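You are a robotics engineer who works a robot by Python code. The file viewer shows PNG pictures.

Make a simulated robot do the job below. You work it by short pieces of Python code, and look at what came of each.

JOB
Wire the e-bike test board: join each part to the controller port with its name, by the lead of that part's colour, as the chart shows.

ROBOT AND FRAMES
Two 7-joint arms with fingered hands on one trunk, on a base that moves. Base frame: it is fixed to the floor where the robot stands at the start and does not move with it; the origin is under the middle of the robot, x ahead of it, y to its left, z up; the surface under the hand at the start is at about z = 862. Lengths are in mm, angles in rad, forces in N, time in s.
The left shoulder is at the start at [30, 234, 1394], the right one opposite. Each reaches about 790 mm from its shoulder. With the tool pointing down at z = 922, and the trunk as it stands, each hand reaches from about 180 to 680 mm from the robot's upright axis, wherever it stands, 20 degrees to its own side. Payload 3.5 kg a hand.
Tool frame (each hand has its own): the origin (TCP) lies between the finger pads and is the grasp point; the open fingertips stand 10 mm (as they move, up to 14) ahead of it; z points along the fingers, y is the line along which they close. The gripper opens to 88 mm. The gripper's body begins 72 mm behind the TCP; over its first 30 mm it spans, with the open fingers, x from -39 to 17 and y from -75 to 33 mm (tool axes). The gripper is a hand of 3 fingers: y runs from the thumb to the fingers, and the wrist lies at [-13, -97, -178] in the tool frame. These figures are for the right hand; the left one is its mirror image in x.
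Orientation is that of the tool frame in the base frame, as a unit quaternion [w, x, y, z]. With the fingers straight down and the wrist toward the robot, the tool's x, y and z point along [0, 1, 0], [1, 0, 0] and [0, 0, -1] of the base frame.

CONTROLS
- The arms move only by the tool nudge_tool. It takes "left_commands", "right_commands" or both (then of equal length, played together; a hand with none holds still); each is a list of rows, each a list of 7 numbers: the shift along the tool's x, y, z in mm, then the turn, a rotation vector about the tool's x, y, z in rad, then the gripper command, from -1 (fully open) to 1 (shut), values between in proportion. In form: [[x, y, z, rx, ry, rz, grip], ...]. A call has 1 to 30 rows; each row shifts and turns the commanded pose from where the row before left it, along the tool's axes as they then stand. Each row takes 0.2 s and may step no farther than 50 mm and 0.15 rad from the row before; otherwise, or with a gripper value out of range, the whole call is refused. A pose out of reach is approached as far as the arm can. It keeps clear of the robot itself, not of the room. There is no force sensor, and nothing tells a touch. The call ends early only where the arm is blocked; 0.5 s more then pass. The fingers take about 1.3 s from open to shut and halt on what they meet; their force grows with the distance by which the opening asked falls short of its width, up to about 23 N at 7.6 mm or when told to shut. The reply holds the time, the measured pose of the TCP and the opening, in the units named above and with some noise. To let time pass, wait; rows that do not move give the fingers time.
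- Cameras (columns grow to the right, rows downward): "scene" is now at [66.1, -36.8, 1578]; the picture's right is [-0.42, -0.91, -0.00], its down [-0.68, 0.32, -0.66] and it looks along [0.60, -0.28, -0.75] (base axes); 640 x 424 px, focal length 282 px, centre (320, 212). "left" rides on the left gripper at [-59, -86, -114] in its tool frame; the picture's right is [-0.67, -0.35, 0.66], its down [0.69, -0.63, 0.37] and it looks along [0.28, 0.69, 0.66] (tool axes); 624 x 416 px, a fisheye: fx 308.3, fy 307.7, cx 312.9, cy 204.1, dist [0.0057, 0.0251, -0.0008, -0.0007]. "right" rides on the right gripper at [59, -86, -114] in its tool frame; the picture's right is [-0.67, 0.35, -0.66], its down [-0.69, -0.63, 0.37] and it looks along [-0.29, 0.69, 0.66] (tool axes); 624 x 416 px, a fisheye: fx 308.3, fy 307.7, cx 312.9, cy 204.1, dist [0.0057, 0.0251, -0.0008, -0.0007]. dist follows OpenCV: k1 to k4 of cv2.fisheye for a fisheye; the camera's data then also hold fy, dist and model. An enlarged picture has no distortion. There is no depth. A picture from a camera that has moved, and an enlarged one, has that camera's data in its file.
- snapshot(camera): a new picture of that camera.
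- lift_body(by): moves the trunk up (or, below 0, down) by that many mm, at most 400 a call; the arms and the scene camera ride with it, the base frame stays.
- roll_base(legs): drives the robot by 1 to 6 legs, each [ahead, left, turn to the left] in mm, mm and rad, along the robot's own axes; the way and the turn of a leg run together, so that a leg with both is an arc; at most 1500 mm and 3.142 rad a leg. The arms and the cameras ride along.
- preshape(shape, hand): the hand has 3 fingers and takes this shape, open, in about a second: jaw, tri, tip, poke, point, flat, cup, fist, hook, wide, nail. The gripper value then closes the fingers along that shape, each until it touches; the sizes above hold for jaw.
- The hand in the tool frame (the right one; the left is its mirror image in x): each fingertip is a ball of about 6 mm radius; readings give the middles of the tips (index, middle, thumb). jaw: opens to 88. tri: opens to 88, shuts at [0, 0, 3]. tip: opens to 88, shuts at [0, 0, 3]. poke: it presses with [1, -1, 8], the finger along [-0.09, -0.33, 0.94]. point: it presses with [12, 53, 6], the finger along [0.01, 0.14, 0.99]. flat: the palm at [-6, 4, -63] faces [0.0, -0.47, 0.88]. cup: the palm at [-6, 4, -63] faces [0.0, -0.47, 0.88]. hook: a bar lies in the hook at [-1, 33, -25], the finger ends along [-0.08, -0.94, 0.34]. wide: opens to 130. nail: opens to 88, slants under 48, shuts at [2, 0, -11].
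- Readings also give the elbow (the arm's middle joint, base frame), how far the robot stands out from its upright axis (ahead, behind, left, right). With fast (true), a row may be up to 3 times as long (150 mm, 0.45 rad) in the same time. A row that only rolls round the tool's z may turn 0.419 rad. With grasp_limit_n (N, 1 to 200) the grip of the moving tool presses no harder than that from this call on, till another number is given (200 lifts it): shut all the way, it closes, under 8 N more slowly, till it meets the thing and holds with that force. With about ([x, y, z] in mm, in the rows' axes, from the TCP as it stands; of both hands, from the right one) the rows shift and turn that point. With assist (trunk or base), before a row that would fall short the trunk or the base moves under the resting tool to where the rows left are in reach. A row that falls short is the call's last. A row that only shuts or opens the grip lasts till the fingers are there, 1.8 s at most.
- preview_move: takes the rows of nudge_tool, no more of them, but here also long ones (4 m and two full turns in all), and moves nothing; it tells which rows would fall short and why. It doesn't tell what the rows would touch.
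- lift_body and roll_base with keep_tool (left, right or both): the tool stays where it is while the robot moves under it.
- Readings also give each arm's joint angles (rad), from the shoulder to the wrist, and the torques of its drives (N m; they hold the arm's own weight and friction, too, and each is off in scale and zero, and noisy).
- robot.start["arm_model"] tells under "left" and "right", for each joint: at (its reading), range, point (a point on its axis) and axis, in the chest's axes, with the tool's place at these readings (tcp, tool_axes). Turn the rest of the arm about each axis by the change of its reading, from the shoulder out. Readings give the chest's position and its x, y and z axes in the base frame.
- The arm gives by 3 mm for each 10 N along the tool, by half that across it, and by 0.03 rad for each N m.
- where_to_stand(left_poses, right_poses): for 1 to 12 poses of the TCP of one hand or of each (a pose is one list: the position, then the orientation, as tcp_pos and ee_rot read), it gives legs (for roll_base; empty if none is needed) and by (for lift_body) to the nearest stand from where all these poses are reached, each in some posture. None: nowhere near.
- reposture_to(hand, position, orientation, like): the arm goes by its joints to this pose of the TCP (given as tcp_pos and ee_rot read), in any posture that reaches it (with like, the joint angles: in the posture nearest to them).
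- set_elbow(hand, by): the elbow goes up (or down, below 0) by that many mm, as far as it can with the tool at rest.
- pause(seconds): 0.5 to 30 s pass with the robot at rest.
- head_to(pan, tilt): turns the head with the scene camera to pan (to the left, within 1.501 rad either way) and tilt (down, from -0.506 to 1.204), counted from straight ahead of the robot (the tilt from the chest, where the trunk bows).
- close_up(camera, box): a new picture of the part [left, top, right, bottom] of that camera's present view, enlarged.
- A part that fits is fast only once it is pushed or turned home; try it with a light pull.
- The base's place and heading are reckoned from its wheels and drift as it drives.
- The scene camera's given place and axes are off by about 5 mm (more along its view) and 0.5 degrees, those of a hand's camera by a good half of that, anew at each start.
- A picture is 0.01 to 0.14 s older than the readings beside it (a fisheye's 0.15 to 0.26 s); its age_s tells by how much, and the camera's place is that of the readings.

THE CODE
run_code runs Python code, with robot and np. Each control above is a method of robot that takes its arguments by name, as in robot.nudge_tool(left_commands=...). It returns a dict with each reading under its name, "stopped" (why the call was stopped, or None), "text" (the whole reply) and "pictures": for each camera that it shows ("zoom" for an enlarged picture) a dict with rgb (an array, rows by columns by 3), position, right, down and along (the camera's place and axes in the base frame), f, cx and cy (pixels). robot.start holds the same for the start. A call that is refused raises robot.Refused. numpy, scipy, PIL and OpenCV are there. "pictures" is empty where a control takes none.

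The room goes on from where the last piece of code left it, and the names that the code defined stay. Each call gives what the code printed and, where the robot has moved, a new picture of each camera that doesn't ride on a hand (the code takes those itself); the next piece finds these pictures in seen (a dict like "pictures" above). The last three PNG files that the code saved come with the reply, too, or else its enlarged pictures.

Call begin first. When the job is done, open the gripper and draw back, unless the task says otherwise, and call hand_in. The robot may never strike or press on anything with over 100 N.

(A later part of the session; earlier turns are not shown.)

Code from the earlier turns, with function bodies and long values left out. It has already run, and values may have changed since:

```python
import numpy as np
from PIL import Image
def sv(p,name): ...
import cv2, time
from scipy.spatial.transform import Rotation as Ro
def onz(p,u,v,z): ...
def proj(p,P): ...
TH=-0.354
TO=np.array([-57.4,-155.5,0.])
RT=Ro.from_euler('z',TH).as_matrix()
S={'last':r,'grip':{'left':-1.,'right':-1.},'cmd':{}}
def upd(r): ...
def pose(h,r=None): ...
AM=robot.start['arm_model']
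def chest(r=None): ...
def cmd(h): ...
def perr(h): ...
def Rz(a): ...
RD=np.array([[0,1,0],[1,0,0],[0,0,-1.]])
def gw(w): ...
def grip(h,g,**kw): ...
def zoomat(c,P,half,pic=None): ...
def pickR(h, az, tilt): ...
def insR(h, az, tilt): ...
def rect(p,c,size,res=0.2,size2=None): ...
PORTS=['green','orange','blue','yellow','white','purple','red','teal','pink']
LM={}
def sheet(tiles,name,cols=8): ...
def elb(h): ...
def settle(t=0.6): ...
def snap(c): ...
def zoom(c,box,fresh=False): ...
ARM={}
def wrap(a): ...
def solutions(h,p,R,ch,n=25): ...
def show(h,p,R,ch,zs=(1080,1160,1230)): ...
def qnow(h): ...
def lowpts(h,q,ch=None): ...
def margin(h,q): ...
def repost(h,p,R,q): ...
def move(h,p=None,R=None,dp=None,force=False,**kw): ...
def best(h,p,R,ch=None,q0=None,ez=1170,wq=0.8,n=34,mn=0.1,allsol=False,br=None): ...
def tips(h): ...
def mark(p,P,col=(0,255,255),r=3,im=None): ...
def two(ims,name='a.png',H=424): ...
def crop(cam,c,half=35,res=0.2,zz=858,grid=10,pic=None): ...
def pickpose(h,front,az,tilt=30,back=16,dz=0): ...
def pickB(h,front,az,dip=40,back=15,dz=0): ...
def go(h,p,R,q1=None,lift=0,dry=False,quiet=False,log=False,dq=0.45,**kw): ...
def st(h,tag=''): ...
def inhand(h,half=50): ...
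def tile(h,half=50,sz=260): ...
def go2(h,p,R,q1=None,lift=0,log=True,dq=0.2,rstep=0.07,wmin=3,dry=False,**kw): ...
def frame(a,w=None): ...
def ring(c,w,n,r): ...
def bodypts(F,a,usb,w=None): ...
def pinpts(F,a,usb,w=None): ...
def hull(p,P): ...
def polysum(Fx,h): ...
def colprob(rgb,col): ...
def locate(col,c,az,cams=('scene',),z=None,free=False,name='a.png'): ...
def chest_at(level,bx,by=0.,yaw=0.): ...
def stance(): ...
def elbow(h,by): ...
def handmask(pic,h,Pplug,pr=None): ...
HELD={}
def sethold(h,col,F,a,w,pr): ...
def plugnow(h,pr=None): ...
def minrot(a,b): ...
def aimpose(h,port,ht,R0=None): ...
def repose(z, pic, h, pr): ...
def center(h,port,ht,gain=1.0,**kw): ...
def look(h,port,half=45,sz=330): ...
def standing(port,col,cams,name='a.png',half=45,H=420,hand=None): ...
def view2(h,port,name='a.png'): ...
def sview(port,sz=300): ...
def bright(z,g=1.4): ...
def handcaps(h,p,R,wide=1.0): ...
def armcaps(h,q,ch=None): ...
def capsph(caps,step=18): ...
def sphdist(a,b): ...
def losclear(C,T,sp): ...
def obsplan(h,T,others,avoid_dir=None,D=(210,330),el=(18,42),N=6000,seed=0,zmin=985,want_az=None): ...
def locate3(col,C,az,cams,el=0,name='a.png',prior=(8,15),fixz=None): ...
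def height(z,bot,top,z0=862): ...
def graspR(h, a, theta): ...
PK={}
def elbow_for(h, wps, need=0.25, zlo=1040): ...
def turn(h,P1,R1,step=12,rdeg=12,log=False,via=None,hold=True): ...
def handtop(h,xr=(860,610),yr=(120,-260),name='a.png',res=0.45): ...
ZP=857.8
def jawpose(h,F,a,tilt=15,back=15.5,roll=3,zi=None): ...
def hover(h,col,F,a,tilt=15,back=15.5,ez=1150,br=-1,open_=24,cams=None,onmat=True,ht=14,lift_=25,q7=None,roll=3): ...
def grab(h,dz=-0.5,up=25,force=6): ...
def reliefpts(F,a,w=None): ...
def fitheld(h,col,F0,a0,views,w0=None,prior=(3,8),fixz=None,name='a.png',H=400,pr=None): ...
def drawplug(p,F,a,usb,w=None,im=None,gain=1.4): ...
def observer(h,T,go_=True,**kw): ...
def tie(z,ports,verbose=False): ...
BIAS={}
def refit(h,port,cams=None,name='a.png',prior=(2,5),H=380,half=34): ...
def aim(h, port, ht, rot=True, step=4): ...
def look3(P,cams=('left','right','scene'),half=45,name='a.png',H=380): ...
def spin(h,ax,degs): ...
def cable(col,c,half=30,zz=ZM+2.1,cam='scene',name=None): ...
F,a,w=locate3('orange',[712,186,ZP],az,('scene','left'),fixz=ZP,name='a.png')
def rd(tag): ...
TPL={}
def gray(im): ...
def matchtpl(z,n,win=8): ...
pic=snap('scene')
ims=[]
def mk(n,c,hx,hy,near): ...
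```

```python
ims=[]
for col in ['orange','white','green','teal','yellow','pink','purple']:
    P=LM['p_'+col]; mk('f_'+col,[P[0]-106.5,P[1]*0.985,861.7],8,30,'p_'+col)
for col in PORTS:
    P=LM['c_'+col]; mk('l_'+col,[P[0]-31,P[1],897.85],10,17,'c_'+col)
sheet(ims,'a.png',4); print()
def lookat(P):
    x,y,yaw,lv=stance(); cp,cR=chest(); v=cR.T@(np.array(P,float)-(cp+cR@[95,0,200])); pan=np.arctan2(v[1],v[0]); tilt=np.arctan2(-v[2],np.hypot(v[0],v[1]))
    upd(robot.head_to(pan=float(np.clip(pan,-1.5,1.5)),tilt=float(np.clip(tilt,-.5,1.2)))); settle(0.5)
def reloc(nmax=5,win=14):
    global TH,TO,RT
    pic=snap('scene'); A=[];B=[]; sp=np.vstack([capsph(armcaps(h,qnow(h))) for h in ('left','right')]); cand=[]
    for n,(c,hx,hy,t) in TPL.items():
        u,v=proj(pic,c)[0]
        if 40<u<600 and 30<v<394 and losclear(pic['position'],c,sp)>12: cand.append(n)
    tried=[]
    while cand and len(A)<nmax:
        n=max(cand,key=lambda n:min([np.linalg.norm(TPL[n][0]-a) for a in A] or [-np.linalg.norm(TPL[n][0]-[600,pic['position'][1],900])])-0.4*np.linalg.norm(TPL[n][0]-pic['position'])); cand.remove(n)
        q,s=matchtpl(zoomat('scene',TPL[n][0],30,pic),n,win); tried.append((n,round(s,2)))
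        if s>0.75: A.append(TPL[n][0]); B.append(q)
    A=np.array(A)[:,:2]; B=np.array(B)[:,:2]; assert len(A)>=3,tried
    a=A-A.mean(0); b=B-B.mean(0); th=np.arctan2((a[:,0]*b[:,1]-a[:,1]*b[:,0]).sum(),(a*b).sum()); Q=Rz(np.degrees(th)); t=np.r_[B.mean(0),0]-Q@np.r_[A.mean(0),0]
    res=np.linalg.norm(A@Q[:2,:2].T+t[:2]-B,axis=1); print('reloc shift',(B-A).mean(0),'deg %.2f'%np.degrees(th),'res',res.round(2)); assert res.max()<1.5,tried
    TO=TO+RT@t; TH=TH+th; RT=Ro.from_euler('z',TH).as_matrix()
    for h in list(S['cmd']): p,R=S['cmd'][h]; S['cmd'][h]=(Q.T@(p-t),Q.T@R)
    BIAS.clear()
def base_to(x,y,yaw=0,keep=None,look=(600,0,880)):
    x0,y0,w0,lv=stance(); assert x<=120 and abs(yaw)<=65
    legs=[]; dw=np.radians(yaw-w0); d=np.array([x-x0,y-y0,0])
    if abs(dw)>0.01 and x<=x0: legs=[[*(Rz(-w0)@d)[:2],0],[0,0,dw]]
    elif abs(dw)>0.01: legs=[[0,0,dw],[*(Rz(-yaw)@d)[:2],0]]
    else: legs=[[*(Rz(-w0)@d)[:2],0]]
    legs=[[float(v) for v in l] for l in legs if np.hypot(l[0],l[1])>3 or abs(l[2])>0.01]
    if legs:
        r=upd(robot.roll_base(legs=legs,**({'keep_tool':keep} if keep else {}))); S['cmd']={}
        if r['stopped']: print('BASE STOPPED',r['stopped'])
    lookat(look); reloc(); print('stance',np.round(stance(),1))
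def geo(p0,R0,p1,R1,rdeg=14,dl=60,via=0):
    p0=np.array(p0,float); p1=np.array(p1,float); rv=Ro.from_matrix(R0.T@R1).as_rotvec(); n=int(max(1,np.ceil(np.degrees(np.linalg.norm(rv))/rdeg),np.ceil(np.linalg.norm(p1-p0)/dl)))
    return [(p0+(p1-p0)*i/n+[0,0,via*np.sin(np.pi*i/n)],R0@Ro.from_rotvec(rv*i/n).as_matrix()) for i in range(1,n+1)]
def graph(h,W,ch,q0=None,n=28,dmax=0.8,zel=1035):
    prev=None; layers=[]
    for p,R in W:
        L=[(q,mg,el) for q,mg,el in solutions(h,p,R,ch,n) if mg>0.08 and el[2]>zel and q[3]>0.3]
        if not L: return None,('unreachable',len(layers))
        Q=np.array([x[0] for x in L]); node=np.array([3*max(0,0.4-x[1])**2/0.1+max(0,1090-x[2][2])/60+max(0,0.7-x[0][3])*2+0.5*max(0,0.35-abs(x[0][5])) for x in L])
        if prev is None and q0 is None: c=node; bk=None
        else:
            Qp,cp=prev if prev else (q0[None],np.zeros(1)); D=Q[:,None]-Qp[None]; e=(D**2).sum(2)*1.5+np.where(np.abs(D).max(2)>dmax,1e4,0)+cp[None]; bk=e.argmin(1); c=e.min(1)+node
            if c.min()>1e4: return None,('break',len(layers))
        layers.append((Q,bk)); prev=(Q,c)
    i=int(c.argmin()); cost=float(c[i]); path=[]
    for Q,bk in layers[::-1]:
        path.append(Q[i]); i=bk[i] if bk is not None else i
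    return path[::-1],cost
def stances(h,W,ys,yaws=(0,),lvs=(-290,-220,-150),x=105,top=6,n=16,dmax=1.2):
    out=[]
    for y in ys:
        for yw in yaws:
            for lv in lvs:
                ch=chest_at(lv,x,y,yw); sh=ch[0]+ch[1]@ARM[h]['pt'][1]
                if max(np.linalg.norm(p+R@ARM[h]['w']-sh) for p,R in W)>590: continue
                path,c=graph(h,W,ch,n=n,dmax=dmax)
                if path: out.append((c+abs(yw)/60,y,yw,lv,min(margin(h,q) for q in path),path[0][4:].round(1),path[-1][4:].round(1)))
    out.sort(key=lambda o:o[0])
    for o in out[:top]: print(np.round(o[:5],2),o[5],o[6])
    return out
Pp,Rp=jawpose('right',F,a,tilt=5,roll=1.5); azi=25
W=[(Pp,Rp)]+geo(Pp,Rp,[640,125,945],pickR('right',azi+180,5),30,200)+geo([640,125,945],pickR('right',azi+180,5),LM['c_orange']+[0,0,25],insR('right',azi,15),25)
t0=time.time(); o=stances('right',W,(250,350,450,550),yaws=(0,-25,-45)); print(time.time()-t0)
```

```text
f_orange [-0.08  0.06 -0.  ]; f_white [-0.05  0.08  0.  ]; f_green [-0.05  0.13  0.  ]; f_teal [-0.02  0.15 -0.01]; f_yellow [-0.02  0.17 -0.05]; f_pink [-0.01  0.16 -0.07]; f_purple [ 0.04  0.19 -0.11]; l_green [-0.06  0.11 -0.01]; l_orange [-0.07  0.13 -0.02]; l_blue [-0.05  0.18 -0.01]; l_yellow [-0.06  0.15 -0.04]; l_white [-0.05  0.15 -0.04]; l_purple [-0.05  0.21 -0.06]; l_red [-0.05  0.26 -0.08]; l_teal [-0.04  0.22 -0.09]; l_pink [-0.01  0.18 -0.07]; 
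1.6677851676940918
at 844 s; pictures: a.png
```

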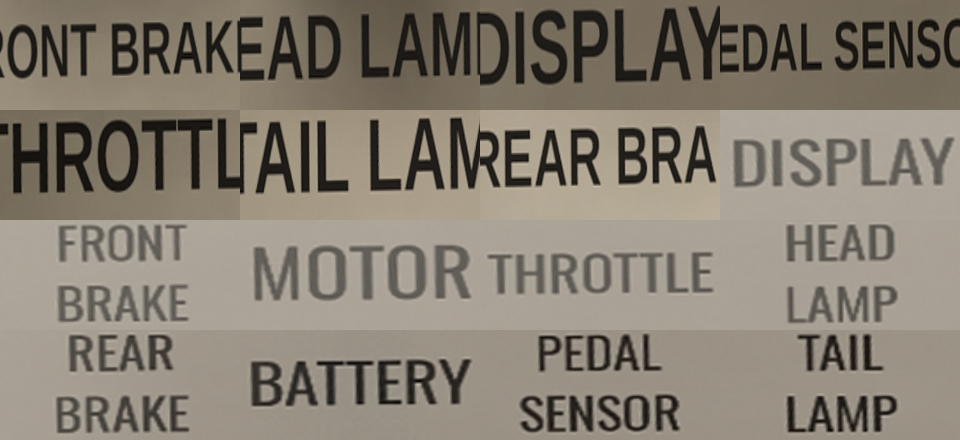

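```python
for y,yw,lv in ((350,0,-220),(450,0,-220),(550,0,-220),(450,20,-220),(550,20,-220),(550,-20,-220),(650,0,-220)):
    ch=chest_at(lv,105,y,yw); print(y,yw,graph('right',W,ch,n=16,dmax=1.2)[1],len(W))
    for i in (0,len(W)//2+1,len(W)-1): print('    ',show('right',*W[i],ch,zs=(1050,1120,1200)))
```

```text
350 0 ('break', 3) 6
     1054:(1.4 -2.5 2.9) 1122:(1.9 -2.1 2.8) 1182:(2.4 -1.6 2.6)  |  1054:(2.6 2.5 -2.2) 1122:(-2.6 2.1 -1.7) 1182:(-1.6 1.6 -1.5)
     1049:(0.6 -1.9 -2.9) 1113:(0.7 -1.9 -2.6) 1195:(0.7 -1.8 -2.3)  |  1049:(2.5 1.9 -0.9) 1113:(2.6 1.9 -0.7) 1195:(2.7 1.8 -0.3)
     1055:(0.1 -1.8 -2.5) 1118:(0.3 -2.0 -2.1) 1194:(0.6 -2.1 -1.6)  |  1055:(2.1 1.8 -0.4) 1118:(2.2 2.0 -0.2) 1194:(2.3 2.1 0.1)
450 0 ('break', 4) 6
     1050:(1.4 -2.4 2.8) 1121:(1.7 -2.0 2.8) 1198:(2.2 -1.5 2.6)  |  1050:(2.7 2.4 -2.2) 1121:(-2.8 2.0 -1.8) 1198:(-1.8 1.5 -1.4)
     1022:(0.5 -1.4 2.9) 1123:(0.4 -1.4 -2.9) 1199:(0.4 -1.4 -2.6)  |  1046:(2.8 1.4 -0.9) 1123:(2.8 1.4 -0.6) 1199:(2.7 1.4 -0.3)
     1051:(-0.1 -1.3 -2.7) 1117:(-0.1 -1.4 -2.4) 1200:(0.1 -1.7 -1.8)  |  1051:(2.3 1.3 -0.3) 1117:(2.2 1.4 -0.1) 1200:(2.2 1.7 0.3)
550 0 ('break', 5) 6
     1048:(1.3 -2.2 2.5) 1116:(1.6 -1.9 2.5) 1199:(2.0 -1.4 2.4)  |  1048:(2.8 2.2 -2.2) 1116:(-2.8 1.9 -1.9) 1199:(-1.9 1.4 -1.5)
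     1047:(0.5 -1.0 2.7) 1101:(0.4 -1.0 2.9) 1199:(0.2 -1.0 -2.8)  |  1199:(2.8 1.0 -0.2)
     1039:(-0.3 -0.8 -3.0) 1120:(-0.3 -1.0 -2.4) 1199:(-0.3 -1.3 -1.9)  |  1039:(2.5 0.8 -0.2) 1120:(2.3 1.0 0.2) 1199:(2.1 1.3 0.5)
450 20 ('break', 3) 6
     1143:(1.8 -2.1 3.0) 1203:(1.9 -1.7 2.9)  |  1053:(2.8 2.6 -2.2) 1132:(-2.8 2.2 -1.6) 1203:(-2.3 1.7 -1.3)
     1195:(0.3 -1.4 -2.7)  |  1195:(2.7 1.4 -0.3)
     1057:(-0.3 -1.1 -2.8) 1103:(-0.3 -1.3 -2.5) 1199:(-0.1 -1.8 -1.8)  |  1057:(2.2 1.1 -0.2) 1103:(2.1 1.3 -0.1) 1199:(2.0 1.8 0.2)
550 20 ('break', 4) 6
     1044:(1.5 -2.4 2.7) 1123:(1.6 -2.0 2.7) 1198:(1.7 -1.6 2.7)  |  1044:(2.8 2.4 -2.2) 1133:(-2.8 2.0 -1.7) 1198:(-2.4 1.6 -1.4)
     1019:(0.5 -0.9 2.3) 1239:(-0.2 -0.9 -2.5)  |  1239:(2.5 0.9 0.1)
     1233:(-0.4 -1.5 -1.6)  |  1233:(1.9 1.5 0.7)
550 -20 ('unreachable', 0) 6
       |  
     1057:(0.5 -1.0 2.7) 1116:(0.4 -0.9 3.0) 1202:(0.3 -0.9 -2.8)  |  
     1044:(-0.2 -0.8 -2.9) 1120:(-0.3 -0.9 -2.4) 1204:(-0.2 -1.2 -1.8)  |  1044:(2.5 0.8 -0.2) 1120:(2.4 0.9 0.2) 1204:(2.3 1.2 0.6)
650 0 ('break', 5) 6
     1053:(1.1 -2.0 2.2) 1119:(1.5 -1.7 2.3) 1192:(2.0 -1.2 2.2)  |  1044:(2.9 2.0 -2.3) 1119:(-2.7 1.7 -1.9) 1192:(-1.8 1.2 -1.6)
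     1051:(0.6 -0.7 2.2) 1112:(0.4 -0.6 2.7) 1200:(-0.1 -0.6 -2.8)  |  1051:(-2.9 0.7 -1.2) 1200:(2.8 0.6 0.1)
     1065:(-0.6 -0.4 -2.7) 1118:(-0.7 -0.6 -2.3) 1199:(-0.6 -1.0 -1.7)  |  1040:(2.5 0.3 -0.0) 1118:(2.1 0.6 0.5) 1199:(2.0 1.0 0.9)
at 844 s; pictures: none, as the robot has not moved
```

```python
def graph(h,W,ch,q0=None,n=28,dmax=0.8,zel=1035):
    prev=None; layers=[]
    for p,R in W:
        L=[(q,mg,el) for q,mg,el in solutions(h,p,R,ch,n) if mg>0.08 and el[2]>zel and q[3]>0.3]
        if not L: return None,('unreachable',len(layers))
        Q=np.array([x[0] for x in L]); node=np.array([3*max(0,0.4-x[1])**2/0.1+max(0,1090-x[2][2])/60+max(0,0.7-x[0][3])*2 for x in L])
        if prev is None and q0 is None: c=node; bk=None
        else:
            Qp,cp=prev if prev else (q0[None],np.zeros(1)); D=Q[:,None]-Qp[None]; e=(D**2).sum(2)*1.5+np.where(np.abs(D).max(2)>dmax,1e4,0)+cp[None]; bk=e.argmin(1); c=e.min(1)+node
            if c.min()>1e4: return None,('break',len(layers))
        layers.append((Q,bk)); prev=(Q,c)
    i=int(c.argmin()); cost=float(c[i]); path=[]
    for Q,bk in layers[::-1]:
        path.append(Q[i]); i=bk[i] if bk is not None else i
    return path[::-1],cost
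for azi in (60,75,90):
    Pm=[650,130,945]; Rm=pickR('right',azi+180,5)
    W=[(Pp,Rp)]+geo(Pp,Rp,Pm,Rm,30,200)+geo(Pm,Rm,LM['c_orange']+[0,0,35],insR('right',azi,15),18)
    print(azi); o=stances('right',W,(100,200,300,400,500),yaws=(0,20,-20),lvs=(-290,-200,-110),top=4,n=22,dmax=1.1)
```

```text
60
[   3.5   500.      0.   -290.      0.43] [-2.2  1.7 -1.5] [-1.6 -0.6 -1.4]
[   4.08  500.     20.   -110.      0.46] [ 1.  -2.1  2.5] [0.7 0.6 1.6]
[   4.1  500.     0.  -200.     0.4] [ 1.5 -2.   2.6] [0.5 0.3 2. ]
[   4.73  400.     20.   -110.      0.29] [ 1.  -2.3  2.7] [0.8 0.2 1.3]
75
[   2.92  400.      0.   -290.      0.35] [-2.1  1.8 -1.5] [-1.7 -0.6 -1.4]
[   3.32  400.      0.   -200.      0.36] [-2.2  1.8 -1.6] [-2.1 -0.4 -1.3]
[   4.1   500.     20.   -110.      0.41] [ 1.2 -2.   2.6] [0.4 1.  1.7]
[   4.36  500.      0.   -200.      0.32] [-2.1  1.6 -1.5] [-1.8 -1.  -1. ]
90
[   2.83  300.      0.   -290.      0.37] [-2.   1.9 -1.5] [-1.8 -0.5 -1.4]
[   4.73  500.     20.   -110.      0.31] [ 1.6 -1.6  2.7] [0.5 1.6 1.5]
[   5.15  400.     20.   -110.      0.29] [ 1.  -2.3  2.7] [0.3 1.  1.7]
[   5.35  400.      0.   -200.      0.32] [-2.1  1.7 -1.5] [-2. -1. -1.]
at 844 s; pictures: none, as the robot has not moved
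```

```python
import inspect,time
print(ARM['right']['rg'].T, ARM['right']['w'], ARM['right']['Rt'], ARM['right']['pt'][1])
print(np.array(AM['right']['tool_axes'])@np.array(AM['right']['axis'][6]))
upd(robot.head_to(pan=1.3,tilt=0.75)); settle(0.5); p1=snap('scene')
upd(robot.head_to(pan=-1.3,tilt=0.75)); settle(0.5); p2=snap('scene')
two([p1['rgb'],p2['rgb']],'a.png')
upd(robot.head_to(pan=0,tilt=0.8))
```

```text
[[-1.15 -0.4  -2.57  0.03 -2.86 -2.86 -3.  ]
 [ 2.97  2.57  2.57  2.51  2.86  2.86  3.  ]] [ -12.62  -96.8  -177.84] [[ 0.  1.  0.]
 [ 1. -0. -0.]
 [-0.  0. -1.]] [  29.8 -237.7    3.2]
[0.  0.6 0.8]
at 851 s; pictures: scene, a.png
```

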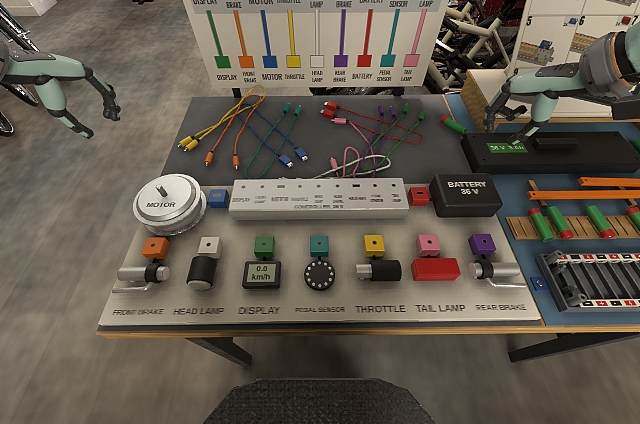

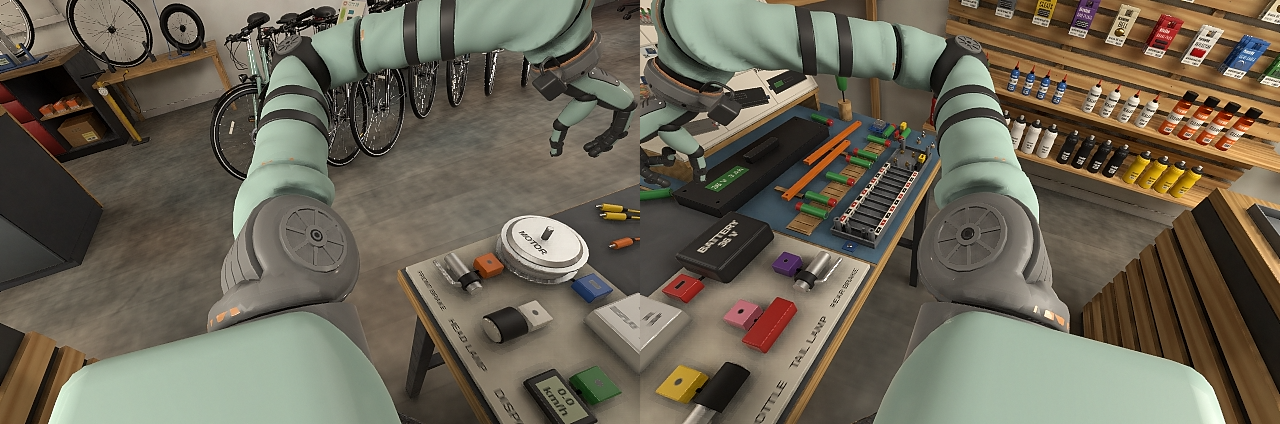

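```python
for u,v in [(243,181),(350,165),(385,156),(455,108),(60,275),(103,208)]: print('L',onz(p1,u,v,0).round())
for u,v in [(1000-640,200),(1190-640,240),(1080-640,330),(1200-640,190)]: print('R',onz(p2,u,v,0).round())
print(F,a,stance())
def pitchpath(h,P0,R0,port,az_ins,dip=15,tilt=5,ht=22,mid=None,zup=945):
    # pick pose -> lift -> yaw -> pure pitch -> over the port
    a0=R0@[-1 if h=='right' else 1,0,0]; az0=np.degrees(np.arctan2(a0[1],a0[0]))
    Pm=np.array(mid if mid is not None else [port[0]+45,port[1]+10,zup],float)
    R1=Rz((az_ins+180-az0+180)%360-180)@R0; R2=insR(h,az_ins,dip); P2=port+[0,0,25+ht]
    W=[(P0,R0),(P0+[0,0,40],R0)]; W+=geo(P0+[0,0,40],R0,Pm,R1,rdeg=15); W+=geo(Pm,R1,P2,R2,rdeg=9)
    return W
P,R=jawpose('right',F,a,5); W=pitchpath('right',P,R,LM['c_orange'],75)
for y in (300,350,400):
  for lv in (-250,-200):
    ch=chest_at(lv,105,y,0); path,c=graph('right',W,ch,n=28,dmax=0.8)
    print(y,lv,c)
    if path and y==400 and lv==-250:
        for q in path: L_=lowpts('right',q,ch); print(q.round(2),L_['elbow'].round(),L_['wrist'].round())
```

```text
L [-146. 2033.    0.]
L [ 697. 1810.    0.]
L [ 978. 1786.    0.]
L [1810. 2142.    0.]
L [-1450.  1612.     0.]
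L [-1342.  2262.     0.]
R [  113. -1659.     0.]
R [-1315. -1882.     0.]
R [-453. -871.    0.]
R [-1644. -2665.     0.]
[697.39 184.89 857.79] [-0.97 -0.23  0.  ] (np.float64(95.7692356018509), np.float64(1.0646653169770046), np.float64(-0.05729577951308237), -250.0)
300 -250 ('break', 15)
300 -200 ('break', 15)
350 -250 4.336327961768604
350 -200 2.896896808275423
400 -250 2.578820124904901
[ 1.86  0.56 -2.03  1.12 -2.16  1.81 -1.48] [ 490.  142. 1168.] [ 694.  293. 1033.]
[ 1.93  0.6  -2.03  1.16 -2.15  1.86 -1.54] [ 485.  137. 1195.] [ 694.  293. 1073.]
[ 1.98  0.74 -2.03  1.42 -2.22  1.74 -1.53] [ 473.  100. 1217.] [ 659.  272. 1082.]
[ 2.01  0.88 -2.03  1.62 -2.31  1.63 -1.56] [ 456.   64. 1233.] [ 627.  247. 1091.]
[ 2.03  1.02 -2.03  1.79 -2.4   1.52 -1.64] [ 435.   28. 1243.] [ 597.  218. 1100.]
[ 2.04  1.17 -2.03  1.92 -2.46  1.38 -1.74] [ 409.   -7. 1247.] [ 572.  185. 1109.]
[ 2.04  1.31 -2.03  2.02 -2.48  1.22 -1.89] [ 378.  -40. 1248.] [ 550.  150. 1118.]
[ 1.93  1.43 -1.91  2.06 -2.47  1.1  -1.84] [ 354.  -66. 1230.] [ 539.  123. 1117.]
[ 1.7   1.54 -1.67  2.08 -2.44  0.99 -1.83] [ 329.  -91. 1204.] [ 528.   95. 1112.]
[ 1.44  1.61 -1.42  2.1  -2.38  0.84 -1.8 ] [ 305. -107. 1184.] [ 517.   69. 1102.]
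[ 1.17  1.66 -1.18  2.09 -2.3   0.67 -1.75] [ 284. -117. 1169.] [ 507.   45. 1089.]
[ 0.89  1.67 -0.93  2.08 -2.21  0.48 -1.71] [ 266. -125. 1154.] [ 498.   23. 1072.]
[ 0.7   1.68 -0.81  2.05 -2.09  0.27 -1.67] [ 252. -129. 1147.] [ 489.    3. 1052.]
[ 0.62  1.68 -0.81  2.03 -1.79  0.04 -1.8 ] [ 245. -131. 1144.] [ 481.  -13. 1030.]
[ 0.65  1.69 -0.93  2.   -1.96 -0.21 -1.45] [ 245. -131. 1143.] [ 474.  -25. 1005.]
[ 0.58  1.65 -0.93  1.96 -1.92 -0.41 -1.34] [ 244. -132. 1130.] [468. -34. 979.]
400 -200 3.59010523951013
at 851 s; pictures: none, as the robot has not moved
```

```python
base_to(105,400,0,look=(620,100,880))
print(pose('right')[0],pose('left')[0])
```

```text
reloc shift [ 0.83 -5.74] deg 0.18 res [0.37 1.08 1.27 0.07 0.44]
stance [ 109.2  399.8   -0.1 -250. ]
[ 609.61  126.56 1030.2 ] [ 610.25  721.21 1049.9 ]
at 856 s; pictures: scene, 1797_zoom.png, 1798_zoom.png, 1799_zoom.png
```

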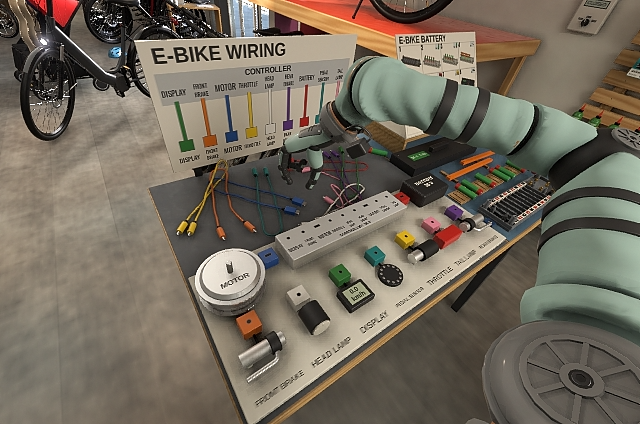

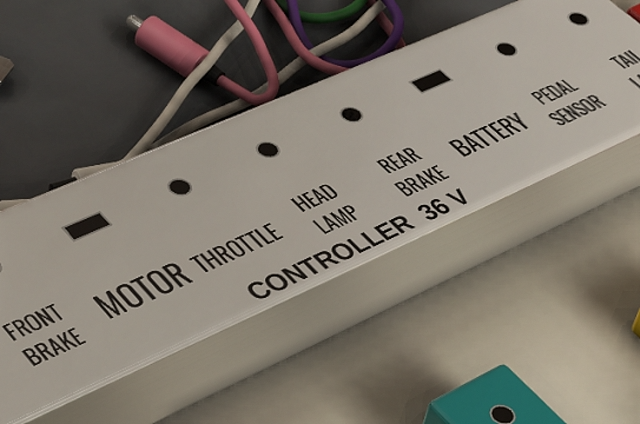

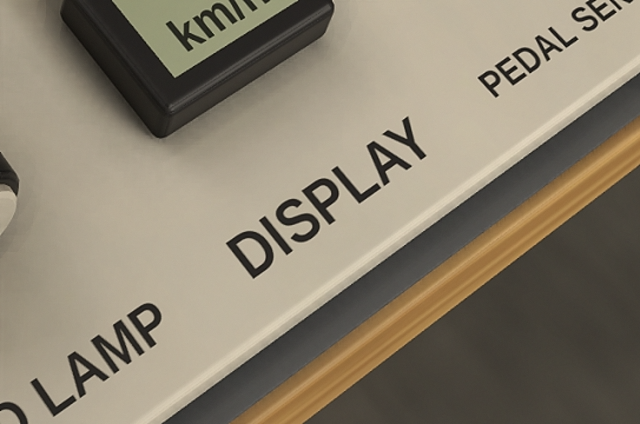

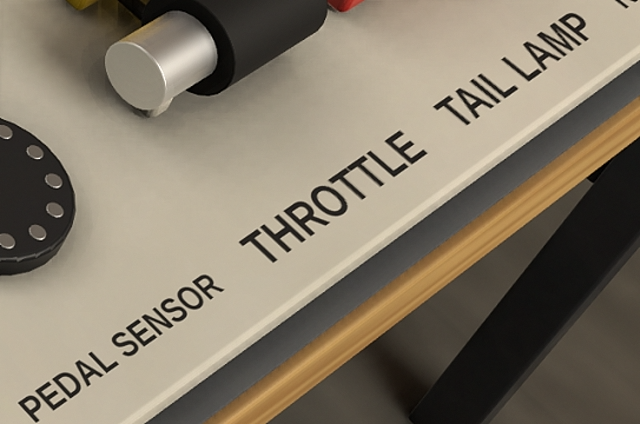

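```python
def nopic(): Image.fromarray(np.zeros((8,8,3),np.uint8)).save('a.png')
F,a,w=locate3('orange',F-14*a,-167,('scene',),prior=(5,10),fixz=ZP,name='b.png')
h='right'; upd(robot.preshape(shape='jaw',hand=h)); grip(h,gw(24),grasp_limit_n=10)
P,R=jawpose(h,F,a,5); W=pitchpath(h,P,R,LM['c_orange'],75); path,c=graph(h,W,chest()); print(c,path[1])
q1=best(h,P+[0,0,60],R,q0=path[1]); print(q1,qnow(h))
go(h,P+[0,0,60],R,q1=q1,lift=25,dry=True)
```

```text
orange front [697.91 185.76 857.81] az -167.3 el 0.0 w [ 0.22 -0.98  0.  ]
right width 23.3 tips [[5.3, 17.4, 3.0], [-9.2, 18.0, 2.4], [0.0, -18.5, 2.9]] 
2.5365739805799623 [ 1.94  0.6  -2.03  1.18 -2.15  1.87 -1.52]
[ 1.86  0.66 -1.8   1.2  -2.43  2.09 -1.66] [ 1.28  1.59 -0.87  1.96  2.1  -1.2   0.34]
  [ 1.29  1.67 -0.96  2.15  1.69 -0.9   0.16] tcp [ 617.  134. 1030.] elb [ 288. -112. 1189.] wr [ 504.   78. 1188.] cam [ 482.  118. 1103.] z [ 0.4 -0.2 -0.9]
  [ 1.25  1.72 -1.04  2.25  1.27 -0.6  -0.02] tcp [ 627.  139. 1026.] elb [ 274. -116. 1192.] wr [ 483.   78. 1155.] cam [ 482.  100. 1061.] z [ 0.7 -0.2 -0.7]
  [ 1.2   1.74 -1.12  2.25  0.86 -0.3  -0.2 ] tcp [ 637.  145. 1021.] elb [ 269. -119. 1188.] wr [ 479.   65. 1121.] cam [ 499.   75. 1027.] z [ 0.9 -0.1 -0.5]
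  [ 1.18  1.72 -1.21  2.17  0.45 -0.   -0.38] tcp [ 647.  151. 1015.] elb [ 273. -119. 1180.] wr [ 491.   45. 1091.] cam [ 533.   47. 1004.] z [ 1.   0.1 -0.3]
  [ 1.21  1.66 -1.29  2.03  0.04  0.3  -0.57] tcp [ 656.  156. 1006.] elb [ 287. -116. 1172.] wr [ 517.   24. 1073.] cam [580.  22. 999.] z [ 0.9  0.3 -0.1]
  [ 1.31  1.58 -1.38  1.85 -0.37  0.6  -0.75] tcp [666. 162. 996.] elb [ 311. -108. 1167.] wr [ 555.   11. 1074.] cam [ 633.   12. 1016.] z [0.8 0.6 0. ]
  [ 1.46  1.48 -1.46  1.68 -0.78  0.9  -0.93] tcp [676. 167. 984.] elb [ 344.  -91. 1171.] wr [ 599.   16. 1095.] cam [ 684.   27. 1049.] z [ 0.6  0.8 -0.1]
  [ 1.63  1.34 -1.55  1.54 -1.2   1.2  -1.11] tcp [686. 173. 970.] elb [ 383.  -61. 1183.] wr [ 641.   51. 1126.] cam [ 724.   74. 1082.] z [ 0.3  0.9 -0.4]
  [ 1.77  1.15 -1.63  1.42 -1.61  1.5  -1.3 ] tcp [696. 179. 954.] elb [ 425.  -15. 1197.] wr [ 674.  119. 1147.] cam [ 751.  147. 1095.] z [ 0.1  0.7 -0.7]
  [ 1.85  0.91 -1.72  1.32 -2.02  1.79 -1.48] tcp [706. 184. 937.] elb [ 463.   47. 1201.] wr [ 692.  209. 1138.] cam [ 762.  229. 1074.] z [-0.   0.4 -0.9]
  [ 1.86  0.66 -1.8   1.2  -2.43  2.09 -1.66] tcp [716. 190. 920.] elb [ 488.  116. 1182.] wr [ 695.  294. 1093.] cam [ 763.  294. 1024.] z [-0.1 -0.1 -1. ]
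[[], [], [], [], [], [], [], [], [], [], []]
at 858 s; pictures: scene, b.png
```

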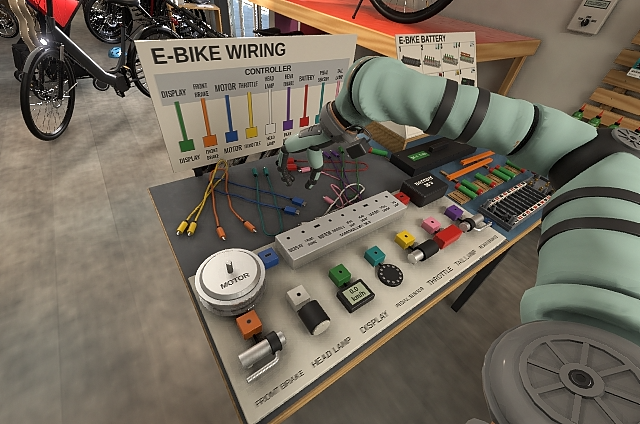

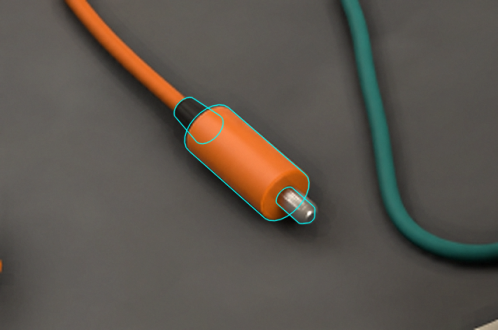

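```python
assert go(h,P+[0,0,60],R,q1=path[1],lift=25)
turn(h,P+[0,0,14],R,hold=False); settle()
F2,a2,w2=locate3('orange',F-14*a,-167,(h,),prior=(2,4),fixz=F[2])
PK[h]=dict(col='orange',F=F2,a=a2,tilt=5,back=15.5,roll=3,err=perr(h)[0]); print('shift',F2-F,'err',perr(h)[0])
```

```text
right at [714.63 190.77 920.3 ] elbow [ 479.  137. 1215.] q [ 1.99  0.6  -2.08  1.19 -2.08  1.85 -1.53]
right at [714.88 189.8  875.  ] w 23.2 q [ 1.9   0.56 -2.07  1.16 -2.1   1.79 -1.46] elbow [ 487.  141. 1187.]
orange front [697.5  185.39 857.86] az -165.7 el 0.2 w [ 0.25 -0.97 -0.  ]
shift [-0.4  -0.37  0.04] err [-0.36  0.08  1.2 ]
at 871 s; pictures: scene, a.png
```

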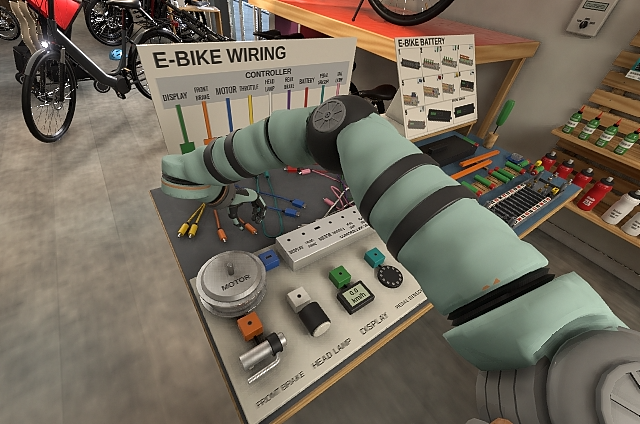

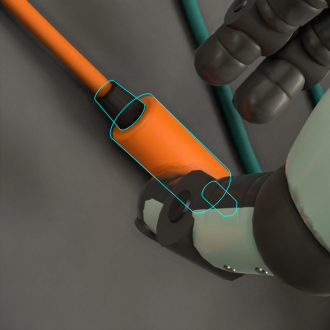

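```python
PK[h]['a']=(a+a2)/np.linalg.norm(a+a2); PK[h]['F']=(F+F2)/2
grab(h,dz=-2,up=25,force=7)
```

```text
tips z [858.16 860.35 858.05] err [-0.18  0.95  3.59]
right width 3.3 tips [[5.0, 5.6, 3.2], [-9.5, 6.2, 4.0], [-1.0, -15.1, 2.9]] 
width 3.1 [[6.1, 5.5, 4.0], [-9.1, 6.6, 3.9], [-1.5, -13.0, 2.7]]
at 879 s; pictures: scene, a.png
```

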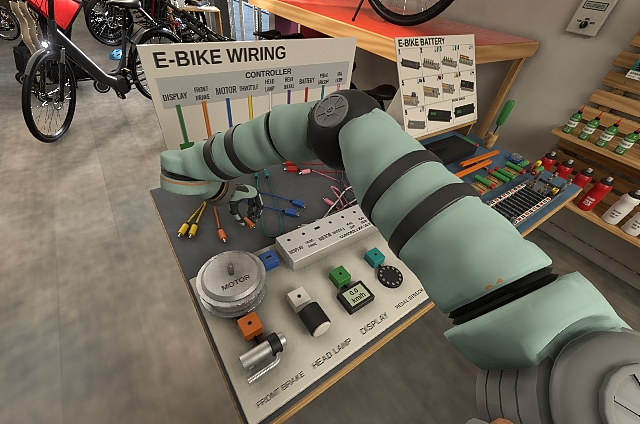

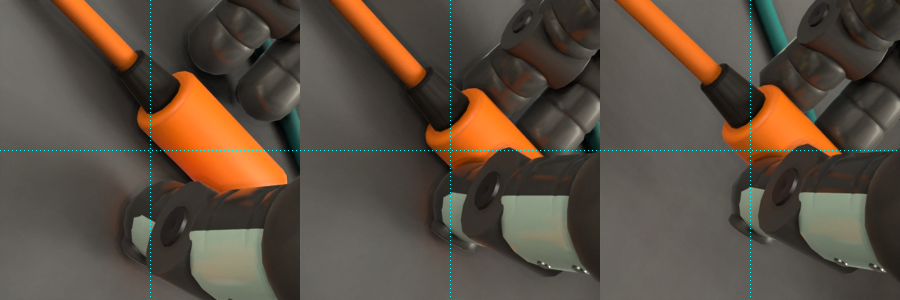

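```python
def gap(h):
    t=np.array(S['last'][h+'_fingertips']); return (t[0,1]+t[1,1])/2-t[2,1]
def runpath(h,W,path,log=2,gmin=15):
    T=[]
    for i,((p,R),q) in enumerate(zip(W,path)):
        if not repost(h,p,R,q): return False
        dv=np.abs(qnow(h)-q).max(); g=gap(h); print(i,'gap %.1f dq %.2f'%(g,dv),end=' | ')
        if log and (i%log==log-1 or i==len(W)-1): settle(0.5); T.append(tile(h,50,200))
        if g<gmin or dv>0.6: print('ABORT'); break
    if T: sheet(T,'a.png',6)
    return g>=gmin and dv<=0.6
print(HELD[h],gap(h))
p0,R0=cmd(h); W=pitchpath(h,p0-[0,0,25],R0,LM['c_orange'],75)[1:]; path,c=graph(h,W,chest(),q0=qnow(h)); print(c,len(W))
runpath(h,W,path)
```

```text
{'col': 'orange', 'F': array([-17.5 ,  -3.55,   3.85]), 'a': array([-1.  ,  0.  ,  0.09]), 'w': array([0., 1., 0.])} 19.05
3.2923379827492645 15
0 gap 19.1 dq 0.06 | 1 gap 20.0 dq 0.04 | 2 gap 19.1 dq 0.03 | 3 gap 19.1 dq 0.04 | 4 gap 19.1 dq 0.03 | 5 gap 19.1 dq 0.03 | 6 gap 19.6 dq 0.02 | 7 gap 19.3 dq 0.04 | 8 gap 20.5 dq 0.08 | 9 gap 20.5 dq 0.03 | 10 gap 19.6 dq 0.03 | 11 gap 19.2 dq 0.03 | 12 gap 20.1 dq 0.22 | 13 gap 19.5 dq 0.03 | 14 gap 19.8 dq 0.03 |
at 899 s; pictures: scene, a.png
```

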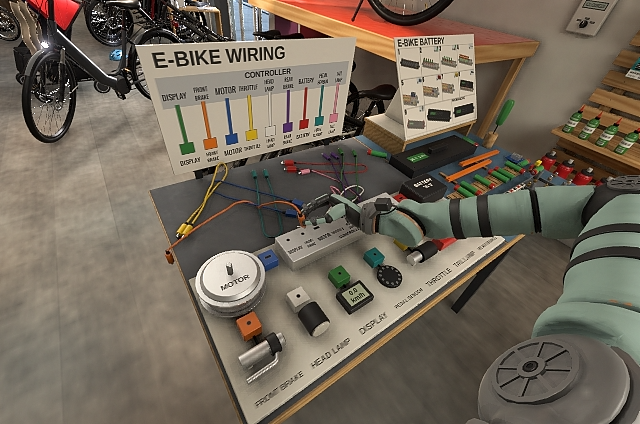

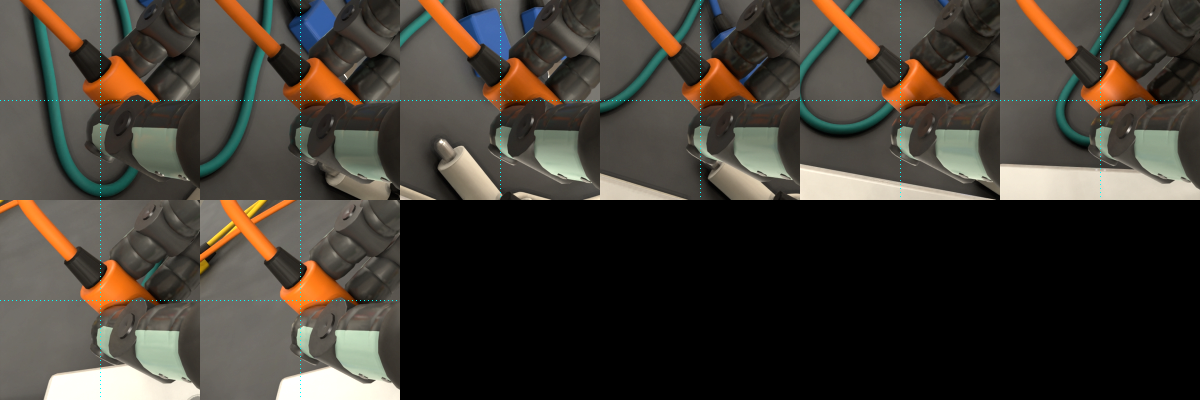

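```python
pic=snap('scene'); z=zoom('scene',[140,150,340,290]); sv(bright(z,1.3) if False else z,'b.png')
S['cams']=('right','scene'); refit(h,'c_orange',prior=(3,8))
```

```text
held [-17.8  -3.5   4.8] [-1.   -0.04 -0.03] | a [-0.12 -0.27 -0.96] tip-port [-4.7 -1.1 20.8]  ties [[0.9, 0.5, 1.0], [-0.5, -1.1, 0.2]]
at 900 s; pictures: scene, b.png, a.png
```

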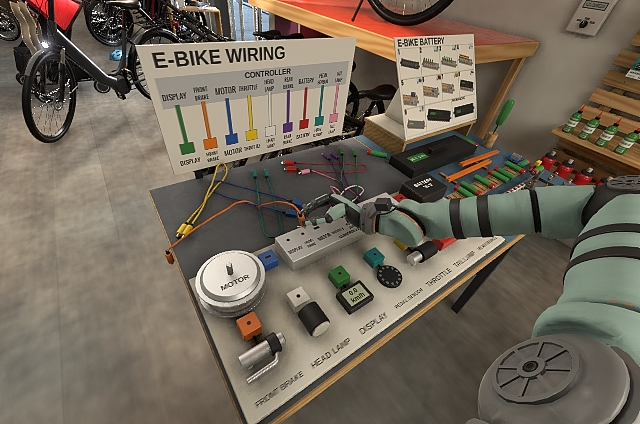

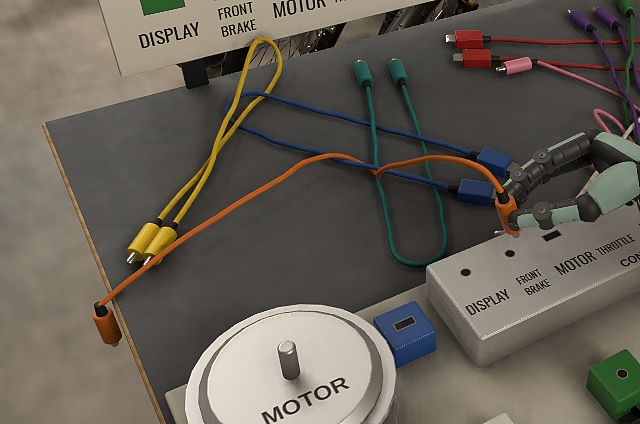

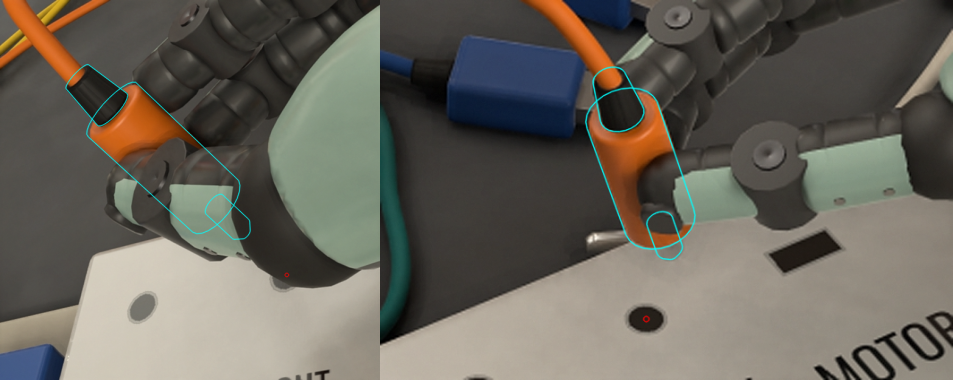

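```python
ob=obsplan('left',LM['c_orange']+[0,0,10],[armcaps('right',qnow('right'))],want_az=70,el=(15,32))
print(ob)
if ob: go('left',ob[0],ob[1],q1=ob[2],dry=True)
nopic()
```

```text
observer left [687. 218. 985.] view from [-0.27  0.83  0.49] dist 217 72
(array([686.53, 217.69, 985.43]), array([[ 0.76,  0.25,  0.6 ],
       [ 0.41, -0.9 , -0.14],
       [ 0.5 ,  0.36, -0.79]]), array([ 1.9 ,  0.37, -1.64,  1.44,  0.69, -0.65,  1.08]))
  [ 1.27  1.51 -0.82  2.06  1.8  -1.18  0.67] tcp [ 621.  638. 1041.] elb [ 328.  907. 1169.] wr [ 528.  704. 1209.] cam [ 505.  638. 1143.] z [ 0.1 -0.  -1. ]
  [ 1.4   1.32 -0.98  2.08  1.58 -1.07  0.76] tcp [ 634.  554. 1030.] elb [ 378.  876. 1159.] wr [ 536.  638. 1187.] cam [ 510.  573. 1121.] z [ 0.2 -0.1 -1. ]
  [ 1.52  1.12 -1.15  2.02  1.36 -0.97  0.84] tcp [ 647.  470. 1019.] elb [ 427.  830. 1155.] wr [ 547.  569. 1165.] cam [ 519.  505. 1098.] z [ 0.3 -0.1 -1. ]
  [ 1.65  0.9  -1.31  1.89  1.13 -0.86  0.92] tcp [ 660.  386. 1008.] elb [ 466.  768. 1160.] wr [ 557.  496. 1144.] cam [ 530.  434. 1075.] z [ 0.3 -0.1 -0.9]
  [ 1.78  0.65 -1.48  1.7   0.91 -0.76  1.  ] tcp [673. 302. 997.] elb [ 490.  690. 1172.] wr [ 563.  417. 1122.] cam [ 540.  361. 1047.] z [ 0.5 -0.2 -0.9]
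  [ 1.9   0.37 -1.64  1.44  0.69 -0.65  1.08] tcp [687. 218. 985.] elb [ 491.  600. 1182.] wr [ 565.  336. 1097.] cam [ 552.  287. 1015.] z [ 0.6 -0.1 -0.8]
[[], [], [], [], [], []]
at 900 s; pictures: a.png
```

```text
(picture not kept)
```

```python
go('left',ob[0]+[0,10,10],ob[1],q1=ob[2]); S['cams']=('left','right','scene'); refit(h,'c_orange',prior=(3,8)); print(gap(h))
```

```text
left at [687.49 226.52 994.9 ] elbow [ 494.  615. 1181.] q [ 1.9   0.44 -1.58  1.51  0.75 -0.69  1.02]
held [-18.7  -5.9   4. ] [-1.   -0.04 -0.06] | a [-0.13 -0.3  -0.95] tip-port [-5.1 -2.8 20.7]  ties [[0.5, -1.0, 1.8], [1.7, 0.4, 1.5], [-0.5, -1.2, 0.3]]
18.95
at 907 s; pictures: scene, a.png
```

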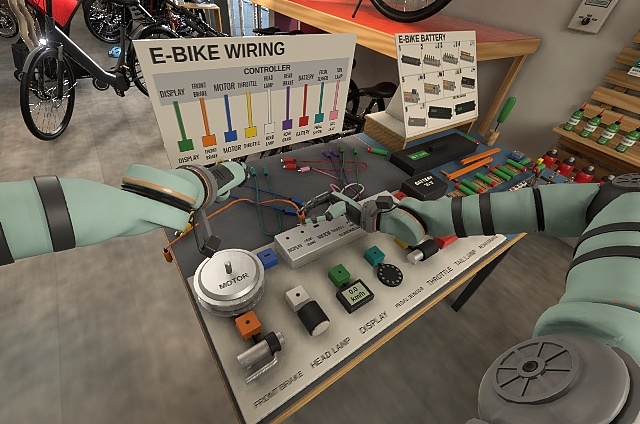

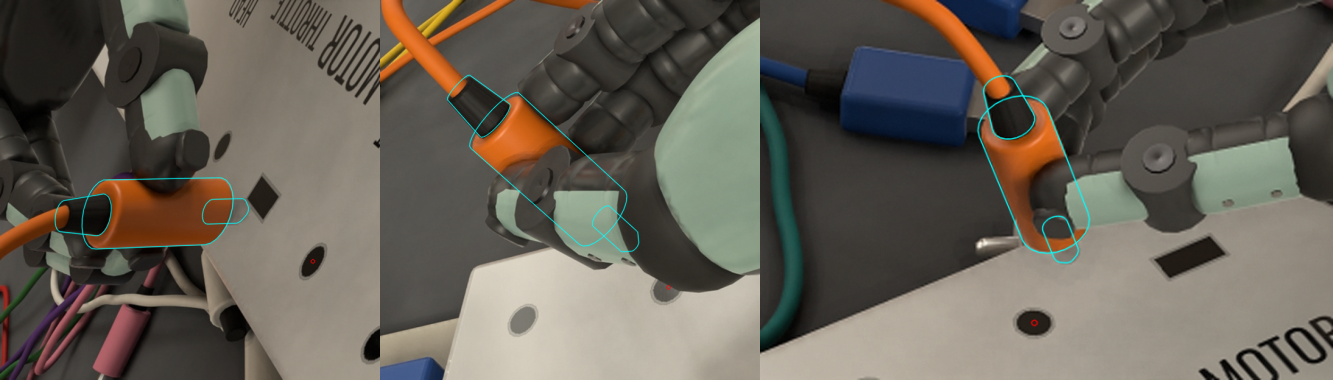

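```python
def tipto(h,port,ht,R=None,step=4,dxy=(0,0)):
    F,a,w=S['fit']; tip=F+9*a; p0,R0=cmd(h); R=R0 if R is None else R; Q=R@R0.T
    r=R0@(HELD[h]['F']+9*HELD[h]['a']); tgt=LM[port]+[dxy[0],dxy[1],ht]
    ok=move(h,p0+(tgt-tip)+r-Q@r,R,step=step,rstep=0.05,quiet=True,force=True)
    S['fit']=(tgt-9*Q@a,Q@a,Q@w); return ok
def derolled(h):
    F,a,w=S['fit']; R0=cmd(h)[1]; zz=R0[:,2]; f=np.r_[zz[:2],0]; f/=np.linalg.norm(f); s=np.cross(f,[0,0,1.]); a1=a-s*(a@s); a1/=np.linalg.norm(a1)
    return minrot(a,a1)@R0
tipto(h,'c_orange',2.5,derolled(h)); refit(h,'c_orange'); print(gap(h),qnow(h),elb(h))
```

```text
held [-17.8   1.   -7.1] [-0.95  0.26 -0.19] | a [ 0.19 -0.49 -0.85] tip-port [  4.7 -12.1   6.3]  ties [[0.8, -1.3, 2.1], [0.4, 0.5, 0.8], [-0.4, -1.2, 0.2]]
7.550000000000001 [ 0.63  1.62 -1.02  1.94 -1.87 -0.47 -1.44] [ 253.28 -132.61 1117.3 ]
at 910 s; pictures: scene, a.png
```

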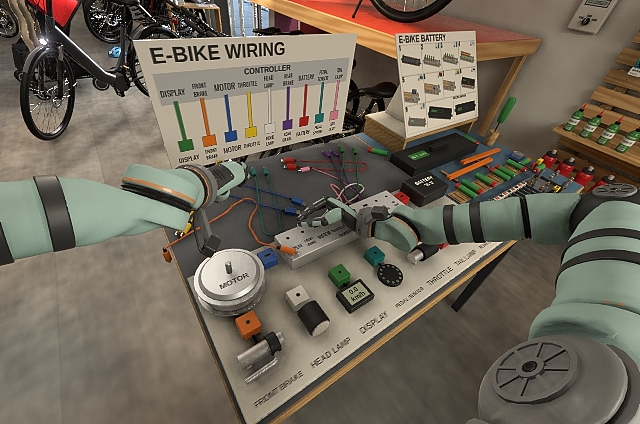

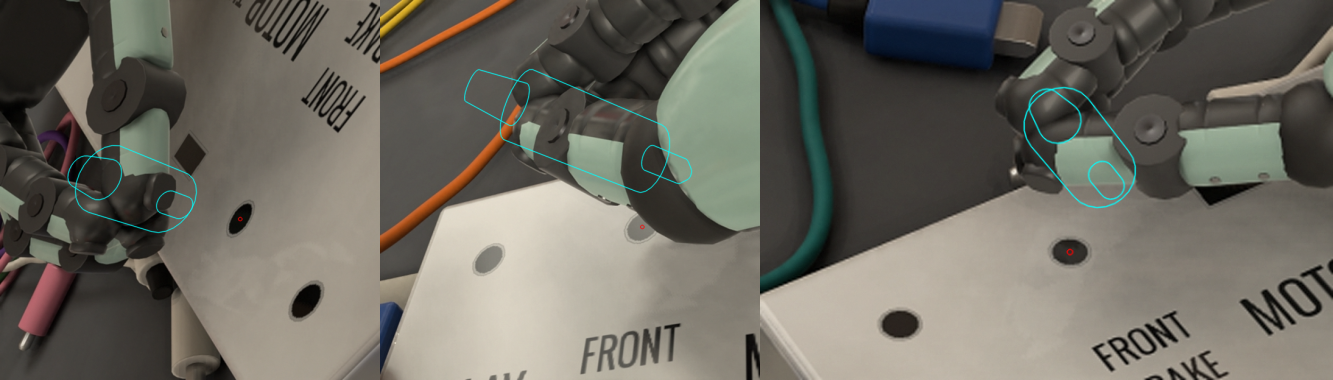

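```python
HELD.pop(h,None); grip(h,gw(24),grasp_limit_n=10); move(h,dp=[0,0,45],step=10); 
upd(robot.preshape(shape='nail',hand=h)); print(S['last']['right_fingertips'],S['last']['right_grip_width'])
T=[]
for wd in (40,23,13,6,0):
    grip(h,gw(wd),grasp_limit_n=5); settle(0.6); P_,R_=pose(h); c=P_+R_@[0,0,-15]
    pic=snap('scene'); z1=zoomat('scene',c,28,pic); pic=snap('left'); z2=zoomat('left',c,75,pic)
    T.append(np.vstack([cv2.resize(bright(z,1.5),(270,270)) for z in (z1,z2)]))
Image.fromarray(np.hstack(T)).save('a.png')
```

```text
right width 23.4 tips [[5.8, 17.6, 2.6], [-8.9, 18.1, 3.3], [0.3, -18.6, 2.4]] 
right at [610.12 113.23 971.8 ] err [-0.4  -0.14 -0.12] rerr(mrad) [-2. -3.  2.] w 23.5
[[0.5, 48.7, 1.9], [-7.8, -2.9, -37.3], [0.1, -48.8, 1.0]] 76.5
right width 40.3 tips [[1.1, 26.0, -11.2], [-8.1, -3.1, -40.6], [0.8, -27.2, -11.3]] 
right width 22.2 tips [[2.3, 17.4, -10.2], [-6.4, -3.0, -38.6], [0.6, -17.5, -11.2]] 
right width 14.1 tips [[2.7, 10.9, -12.6], [-7.7, -2.9, -40.1], [2.0, -13.3, -11.7]] 
right width 5.5 tips [[3.0, 8.4, -11.1], [-7.0, -3.0, -40.7], [2.2, -8.9, -11.8]] 
right width 0.0 tips [[3.4, 2.7, -9.5], [-6.4, -2.5, -42.5], [1.0, -4.5, -12.1]]
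at 923 s; pictures: scene, a.png
```

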